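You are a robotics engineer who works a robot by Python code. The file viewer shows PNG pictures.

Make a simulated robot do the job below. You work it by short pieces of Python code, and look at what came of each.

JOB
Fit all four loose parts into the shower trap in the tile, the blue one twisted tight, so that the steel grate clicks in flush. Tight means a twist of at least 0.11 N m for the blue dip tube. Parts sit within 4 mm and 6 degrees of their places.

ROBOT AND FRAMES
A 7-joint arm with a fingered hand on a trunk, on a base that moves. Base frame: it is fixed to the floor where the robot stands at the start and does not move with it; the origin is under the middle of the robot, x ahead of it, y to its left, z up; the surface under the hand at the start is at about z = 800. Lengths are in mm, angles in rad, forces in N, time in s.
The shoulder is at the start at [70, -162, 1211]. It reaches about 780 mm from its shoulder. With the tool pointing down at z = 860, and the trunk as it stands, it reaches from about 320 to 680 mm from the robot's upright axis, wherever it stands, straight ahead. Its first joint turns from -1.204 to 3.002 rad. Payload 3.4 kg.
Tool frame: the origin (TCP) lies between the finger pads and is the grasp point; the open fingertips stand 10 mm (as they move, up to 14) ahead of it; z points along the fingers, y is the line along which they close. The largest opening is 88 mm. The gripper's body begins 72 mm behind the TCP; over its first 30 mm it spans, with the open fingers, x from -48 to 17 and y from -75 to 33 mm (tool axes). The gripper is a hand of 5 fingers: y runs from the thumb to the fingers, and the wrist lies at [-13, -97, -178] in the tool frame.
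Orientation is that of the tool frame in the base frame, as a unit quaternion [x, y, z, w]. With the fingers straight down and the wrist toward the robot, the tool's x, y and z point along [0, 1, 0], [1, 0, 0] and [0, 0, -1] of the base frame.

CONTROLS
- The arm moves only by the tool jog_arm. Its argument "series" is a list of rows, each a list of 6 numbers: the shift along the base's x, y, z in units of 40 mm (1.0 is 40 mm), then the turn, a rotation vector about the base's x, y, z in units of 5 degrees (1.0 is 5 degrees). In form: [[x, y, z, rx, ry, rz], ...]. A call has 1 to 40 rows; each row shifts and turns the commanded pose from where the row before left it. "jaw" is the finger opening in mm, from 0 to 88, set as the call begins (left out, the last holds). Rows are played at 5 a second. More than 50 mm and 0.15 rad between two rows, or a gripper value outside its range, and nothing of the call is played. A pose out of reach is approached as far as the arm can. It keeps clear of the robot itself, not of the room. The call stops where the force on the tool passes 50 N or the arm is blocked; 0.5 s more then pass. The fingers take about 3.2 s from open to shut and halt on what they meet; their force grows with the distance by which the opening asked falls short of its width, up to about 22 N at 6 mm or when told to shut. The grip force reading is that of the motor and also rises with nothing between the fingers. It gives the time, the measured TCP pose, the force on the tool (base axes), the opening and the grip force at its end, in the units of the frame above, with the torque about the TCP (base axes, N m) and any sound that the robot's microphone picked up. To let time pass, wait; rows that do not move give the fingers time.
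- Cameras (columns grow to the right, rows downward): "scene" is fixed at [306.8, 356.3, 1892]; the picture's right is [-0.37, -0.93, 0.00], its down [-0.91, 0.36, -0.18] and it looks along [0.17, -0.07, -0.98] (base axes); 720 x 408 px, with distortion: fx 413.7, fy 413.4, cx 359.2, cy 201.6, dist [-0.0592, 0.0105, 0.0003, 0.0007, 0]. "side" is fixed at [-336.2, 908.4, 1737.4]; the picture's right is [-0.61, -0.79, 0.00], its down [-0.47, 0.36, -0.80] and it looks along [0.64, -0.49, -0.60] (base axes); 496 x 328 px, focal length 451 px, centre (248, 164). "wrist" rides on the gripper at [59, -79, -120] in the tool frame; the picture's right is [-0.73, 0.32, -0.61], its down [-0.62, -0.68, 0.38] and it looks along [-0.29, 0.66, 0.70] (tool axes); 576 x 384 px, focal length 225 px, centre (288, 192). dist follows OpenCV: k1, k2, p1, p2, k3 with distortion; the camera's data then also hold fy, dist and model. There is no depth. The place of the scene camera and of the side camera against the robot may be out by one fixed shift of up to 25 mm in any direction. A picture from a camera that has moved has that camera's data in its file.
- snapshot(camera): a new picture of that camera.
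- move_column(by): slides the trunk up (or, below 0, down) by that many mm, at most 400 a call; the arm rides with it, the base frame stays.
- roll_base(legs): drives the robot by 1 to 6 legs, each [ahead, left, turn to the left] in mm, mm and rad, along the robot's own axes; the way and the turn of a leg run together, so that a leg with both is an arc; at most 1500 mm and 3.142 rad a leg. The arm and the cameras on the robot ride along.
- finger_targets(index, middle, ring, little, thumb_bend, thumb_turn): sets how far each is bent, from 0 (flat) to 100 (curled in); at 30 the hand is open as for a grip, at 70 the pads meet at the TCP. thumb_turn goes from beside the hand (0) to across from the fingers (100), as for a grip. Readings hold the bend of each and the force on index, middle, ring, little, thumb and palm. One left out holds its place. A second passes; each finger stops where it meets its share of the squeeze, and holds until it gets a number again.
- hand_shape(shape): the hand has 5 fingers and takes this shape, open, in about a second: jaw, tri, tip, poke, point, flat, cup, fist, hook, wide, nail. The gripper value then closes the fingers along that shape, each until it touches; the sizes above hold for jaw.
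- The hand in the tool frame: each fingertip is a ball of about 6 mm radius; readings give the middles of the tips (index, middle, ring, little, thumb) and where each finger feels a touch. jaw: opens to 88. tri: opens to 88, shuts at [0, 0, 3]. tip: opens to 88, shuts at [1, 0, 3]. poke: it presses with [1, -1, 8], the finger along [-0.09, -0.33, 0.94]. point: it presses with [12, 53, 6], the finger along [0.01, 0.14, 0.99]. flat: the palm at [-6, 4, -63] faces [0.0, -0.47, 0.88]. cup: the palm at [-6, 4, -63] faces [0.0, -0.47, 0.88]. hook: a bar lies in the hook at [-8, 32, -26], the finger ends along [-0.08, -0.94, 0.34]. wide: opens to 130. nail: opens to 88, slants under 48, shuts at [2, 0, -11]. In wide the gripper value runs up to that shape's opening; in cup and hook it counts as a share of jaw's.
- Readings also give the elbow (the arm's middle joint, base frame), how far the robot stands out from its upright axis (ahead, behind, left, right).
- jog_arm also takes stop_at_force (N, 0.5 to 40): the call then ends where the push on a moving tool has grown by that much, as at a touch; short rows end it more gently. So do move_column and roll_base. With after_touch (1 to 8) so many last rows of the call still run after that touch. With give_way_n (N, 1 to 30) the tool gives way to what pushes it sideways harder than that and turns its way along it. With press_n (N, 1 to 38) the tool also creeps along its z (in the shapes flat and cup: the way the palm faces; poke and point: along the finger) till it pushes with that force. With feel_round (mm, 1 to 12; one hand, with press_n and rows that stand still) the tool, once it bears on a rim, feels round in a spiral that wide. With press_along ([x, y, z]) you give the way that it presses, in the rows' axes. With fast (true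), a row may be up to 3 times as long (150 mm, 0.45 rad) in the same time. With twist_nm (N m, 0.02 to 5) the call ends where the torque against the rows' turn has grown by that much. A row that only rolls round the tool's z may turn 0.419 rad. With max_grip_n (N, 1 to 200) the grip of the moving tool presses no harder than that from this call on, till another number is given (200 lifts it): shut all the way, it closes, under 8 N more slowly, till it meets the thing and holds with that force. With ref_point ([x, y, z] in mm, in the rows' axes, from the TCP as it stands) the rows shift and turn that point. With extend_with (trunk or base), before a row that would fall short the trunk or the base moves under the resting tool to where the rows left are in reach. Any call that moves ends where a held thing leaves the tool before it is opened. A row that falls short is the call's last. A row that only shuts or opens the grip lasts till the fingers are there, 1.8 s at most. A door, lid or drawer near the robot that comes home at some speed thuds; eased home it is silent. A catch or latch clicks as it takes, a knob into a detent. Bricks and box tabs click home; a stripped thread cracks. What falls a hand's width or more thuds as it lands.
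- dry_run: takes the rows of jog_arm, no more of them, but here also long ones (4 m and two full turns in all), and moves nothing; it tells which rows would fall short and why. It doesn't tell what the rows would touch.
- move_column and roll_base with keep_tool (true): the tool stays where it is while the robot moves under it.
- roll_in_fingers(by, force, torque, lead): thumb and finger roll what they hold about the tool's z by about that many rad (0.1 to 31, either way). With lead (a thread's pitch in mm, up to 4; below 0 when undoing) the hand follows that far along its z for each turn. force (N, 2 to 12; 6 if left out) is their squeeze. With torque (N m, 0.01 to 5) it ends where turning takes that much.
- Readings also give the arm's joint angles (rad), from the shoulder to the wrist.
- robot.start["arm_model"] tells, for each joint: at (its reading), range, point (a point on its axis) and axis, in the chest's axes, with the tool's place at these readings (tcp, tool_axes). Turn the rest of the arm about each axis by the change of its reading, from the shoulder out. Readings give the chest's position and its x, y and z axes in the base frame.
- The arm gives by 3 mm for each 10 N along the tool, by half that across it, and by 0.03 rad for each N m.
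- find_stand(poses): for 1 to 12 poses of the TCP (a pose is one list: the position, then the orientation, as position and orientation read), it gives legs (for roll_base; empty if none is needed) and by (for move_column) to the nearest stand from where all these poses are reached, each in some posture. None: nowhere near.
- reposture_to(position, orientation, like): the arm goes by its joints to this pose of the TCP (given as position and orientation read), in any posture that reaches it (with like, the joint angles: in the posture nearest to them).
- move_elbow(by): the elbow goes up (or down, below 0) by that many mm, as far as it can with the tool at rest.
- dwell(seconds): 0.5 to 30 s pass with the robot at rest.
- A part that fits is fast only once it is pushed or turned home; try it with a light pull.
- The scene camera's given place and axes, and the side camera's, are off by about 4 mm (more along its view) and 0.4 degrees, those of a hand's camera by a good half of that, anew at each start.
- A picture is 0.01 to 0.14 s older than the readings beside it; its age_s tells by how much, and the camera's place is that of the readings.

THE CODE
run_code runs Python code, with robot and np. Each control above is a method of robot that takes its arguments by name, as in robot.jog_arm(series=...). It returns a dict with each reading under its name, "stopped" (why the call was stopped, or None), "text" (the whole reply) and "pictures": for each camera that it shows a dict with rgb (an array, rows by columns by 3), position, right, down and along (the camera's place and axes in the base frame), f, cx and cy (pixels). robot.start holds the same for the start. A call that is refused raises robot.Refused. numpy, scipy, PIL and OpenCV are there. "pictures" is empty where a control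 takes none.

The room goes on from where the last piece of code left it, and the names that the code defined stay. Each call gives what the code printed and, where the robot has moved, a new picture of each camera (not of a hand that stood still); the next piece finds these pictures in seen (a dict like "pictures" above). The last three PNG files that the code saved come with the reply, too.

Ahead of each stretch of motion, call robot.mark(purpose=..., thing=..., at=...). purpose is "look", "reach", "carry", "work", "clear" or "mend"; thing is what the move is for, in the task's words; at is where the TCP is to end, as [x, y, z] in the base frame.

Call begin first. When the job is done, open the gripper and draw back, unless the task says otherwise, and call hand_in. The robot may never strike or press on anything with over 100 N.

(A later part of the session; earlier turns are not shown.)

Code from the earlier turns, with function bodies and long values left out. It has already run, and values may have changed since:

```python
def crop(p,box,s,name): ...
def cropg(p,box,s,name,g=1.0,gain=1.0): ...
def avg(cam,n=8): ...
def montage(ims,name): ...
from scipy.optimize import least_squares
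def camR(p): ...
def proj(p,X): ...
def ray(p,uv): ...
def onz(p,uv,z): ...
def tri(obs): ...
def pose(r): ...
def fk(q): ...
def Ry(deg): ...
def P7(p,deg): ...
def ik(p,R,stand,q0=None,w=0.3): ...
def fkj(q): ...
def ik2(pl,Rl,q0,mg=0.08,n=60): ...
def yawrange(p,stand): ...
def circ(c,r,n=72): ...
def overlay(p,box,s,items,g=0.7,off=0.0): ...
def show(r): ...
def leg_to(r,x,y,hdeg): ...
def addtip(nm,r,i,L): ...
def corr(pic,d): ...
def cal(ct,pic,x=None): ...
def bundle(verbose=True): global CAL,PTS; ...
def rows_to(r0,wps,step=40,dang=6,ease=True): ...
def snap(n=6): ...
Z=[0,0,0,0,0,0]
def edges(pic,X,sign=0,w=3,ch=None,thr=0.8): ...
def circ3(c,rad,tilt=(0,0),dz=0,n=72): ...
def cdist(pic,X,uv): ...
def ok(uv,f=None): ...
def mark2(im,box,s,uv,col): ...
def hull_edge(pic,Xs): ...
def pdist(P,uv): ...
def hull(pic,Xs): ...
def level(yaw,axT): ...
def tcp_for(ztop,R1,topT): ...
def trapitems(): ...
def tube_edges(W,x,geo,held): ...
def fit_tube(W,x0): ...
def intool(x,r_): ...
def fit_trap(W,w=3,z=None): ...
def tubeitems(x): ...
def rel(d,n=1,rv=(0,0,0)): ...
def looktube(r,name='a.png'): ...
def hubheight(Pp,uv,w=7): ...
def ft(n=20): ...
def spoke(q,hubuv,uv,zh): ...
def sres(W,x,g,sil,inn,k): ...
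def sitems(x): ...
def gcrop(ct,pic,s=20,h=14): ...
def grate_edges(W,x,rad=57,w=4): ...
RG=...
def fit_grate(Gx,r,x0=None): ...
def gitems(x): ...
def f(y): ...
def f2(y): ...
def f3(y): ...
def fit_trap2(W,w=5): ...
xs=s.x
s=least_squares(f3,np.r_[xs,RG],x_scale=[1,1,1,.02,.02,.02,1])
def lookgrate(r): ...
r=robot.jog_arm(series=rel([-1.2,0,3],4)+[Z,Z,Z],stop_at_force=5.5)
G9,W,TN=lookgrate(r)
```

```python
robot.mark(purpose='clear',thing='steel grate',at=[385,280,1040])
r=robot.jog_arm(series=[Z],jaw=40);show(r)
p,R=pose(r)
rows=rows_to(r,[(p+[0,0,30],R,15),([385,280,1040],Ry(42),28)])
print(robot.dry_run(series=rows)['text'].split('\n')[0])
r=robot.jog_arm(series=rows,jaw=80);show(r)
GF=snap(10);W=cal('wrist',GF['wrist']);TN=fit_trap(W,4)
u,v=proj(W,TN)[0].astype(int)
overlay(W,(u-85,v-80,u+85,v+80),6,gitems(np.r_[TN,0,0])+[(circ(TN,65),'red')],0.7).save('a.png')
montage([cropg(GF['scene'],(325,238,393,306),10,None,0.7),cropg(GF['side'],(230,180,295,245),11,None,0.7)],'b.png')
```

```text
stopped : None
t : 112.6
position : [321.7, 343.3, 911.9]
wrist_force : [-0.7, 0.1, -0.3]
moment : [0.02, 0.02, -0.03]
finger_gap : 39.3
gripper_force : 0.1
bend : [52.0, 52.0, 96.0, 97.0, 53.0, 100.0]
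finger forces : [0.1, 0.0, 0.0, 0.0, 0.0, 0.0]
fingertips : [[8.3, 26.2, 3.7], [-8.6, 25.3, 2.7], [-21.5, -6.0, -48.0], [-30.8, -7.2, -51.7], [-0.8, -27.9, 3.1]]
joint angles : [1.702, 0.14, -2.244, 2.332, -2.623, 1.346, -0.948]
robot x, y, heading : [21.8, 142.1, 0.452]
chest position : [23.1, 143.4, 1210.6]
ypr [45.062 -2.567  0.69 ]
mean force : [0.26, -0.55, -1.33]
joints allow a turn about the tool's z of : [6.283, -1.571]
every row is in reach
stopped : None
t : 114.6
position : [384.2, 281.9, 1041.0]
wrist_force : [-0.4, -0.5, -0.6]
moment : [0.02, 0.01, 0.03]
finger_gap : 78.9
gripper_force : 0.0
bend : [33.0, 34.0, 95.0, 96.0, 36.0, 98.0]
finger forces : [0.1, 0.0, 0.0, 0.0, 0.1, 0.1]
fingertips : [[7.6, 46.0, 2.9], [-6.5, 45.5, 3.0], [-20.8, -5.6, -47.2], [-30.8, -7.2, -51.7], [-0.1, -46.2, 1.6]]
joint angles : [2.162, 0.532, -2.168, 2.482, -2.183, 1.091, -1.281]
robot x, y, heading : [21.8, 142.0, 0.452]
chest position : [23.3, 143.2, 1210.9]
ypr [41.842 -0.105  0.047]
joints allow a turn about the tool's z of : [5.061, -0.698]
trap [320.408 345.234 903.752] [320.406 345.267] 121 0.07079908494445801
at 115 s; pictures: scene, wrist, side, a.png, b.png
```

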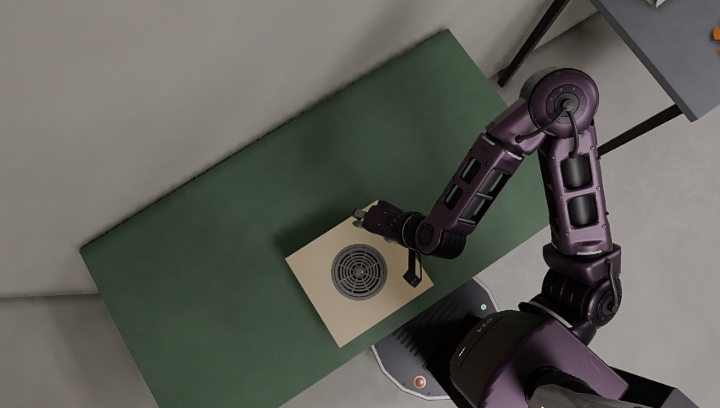

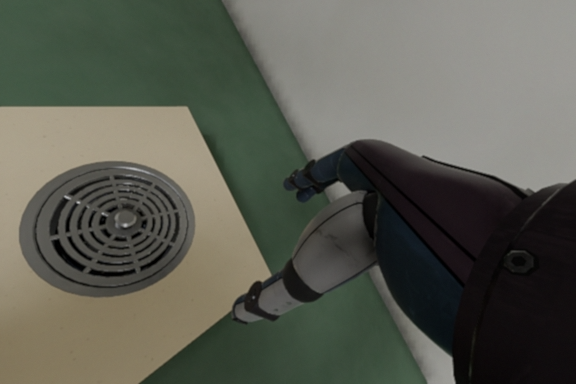

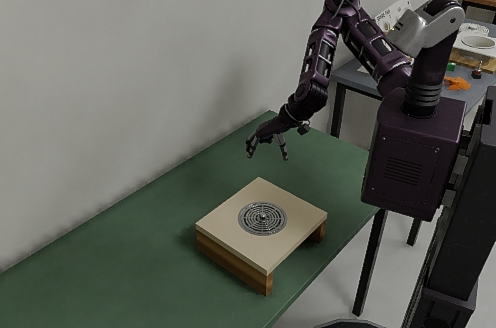

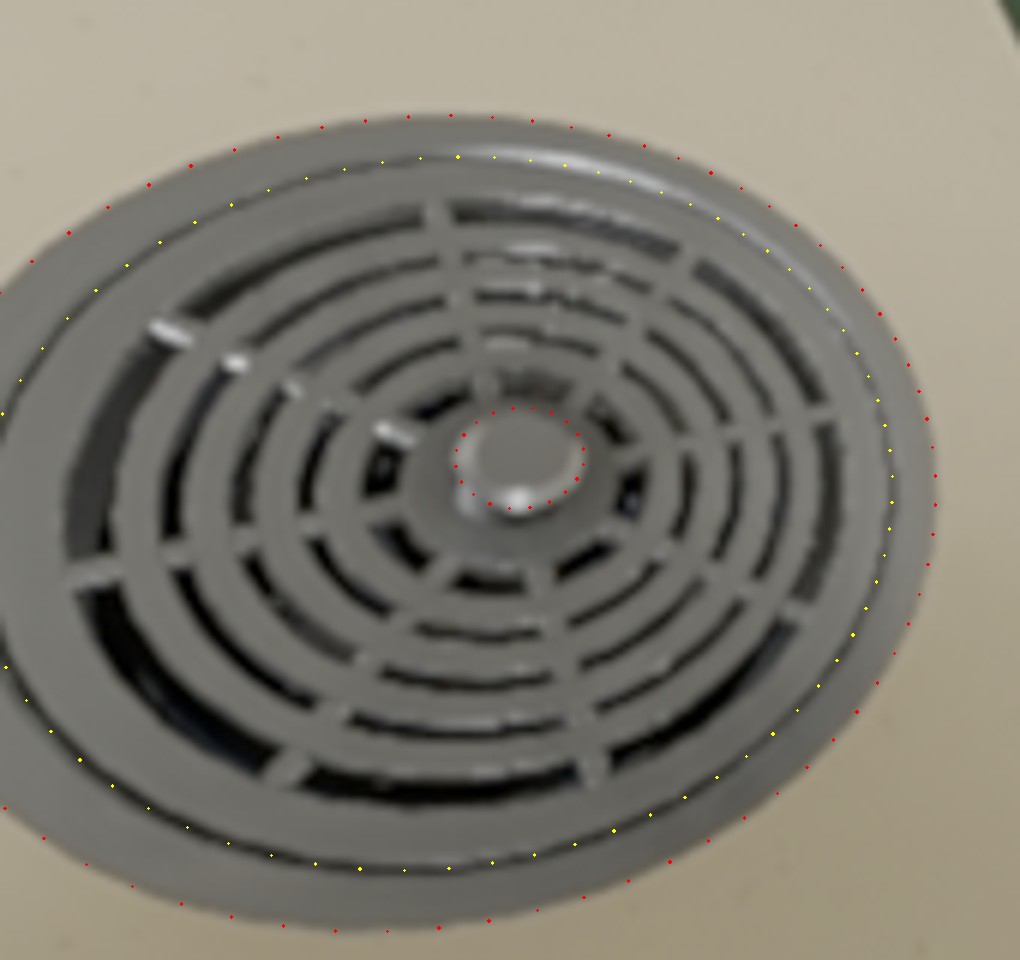

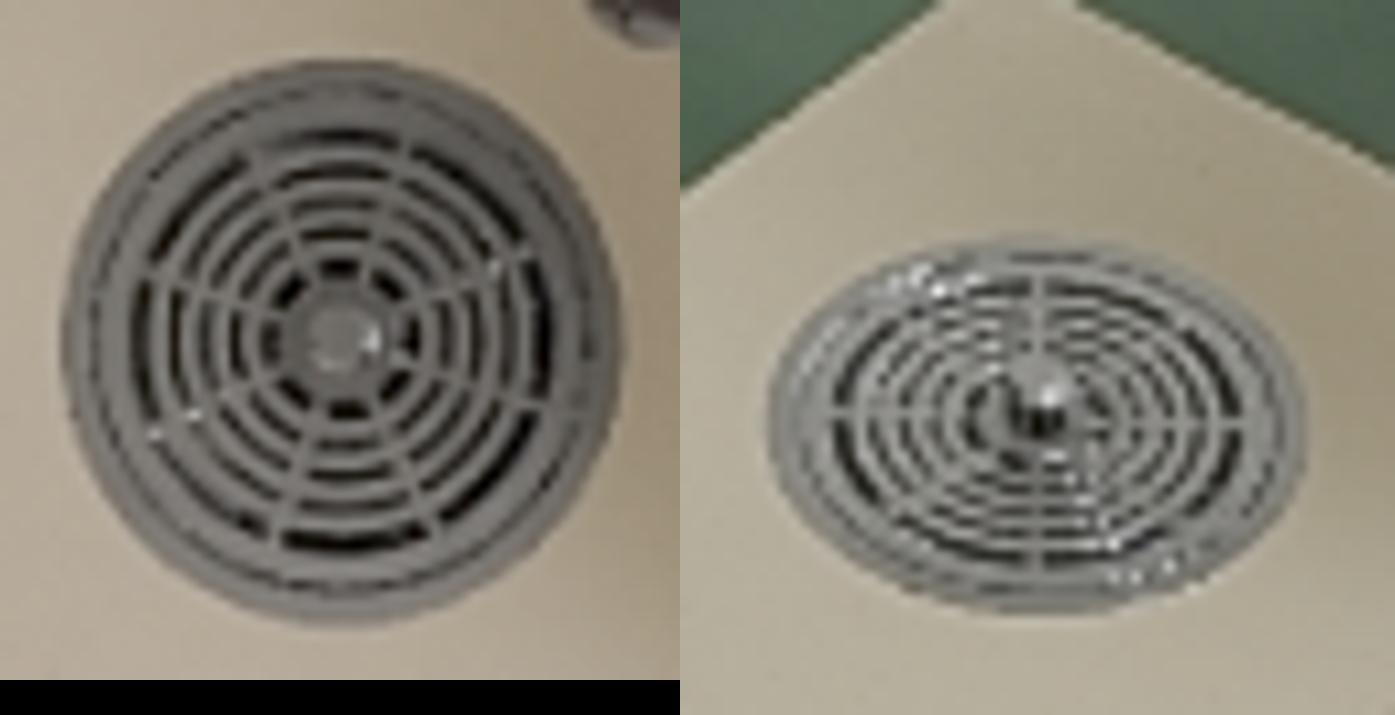

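Request:
hand_in()

```text
Handed in.
```

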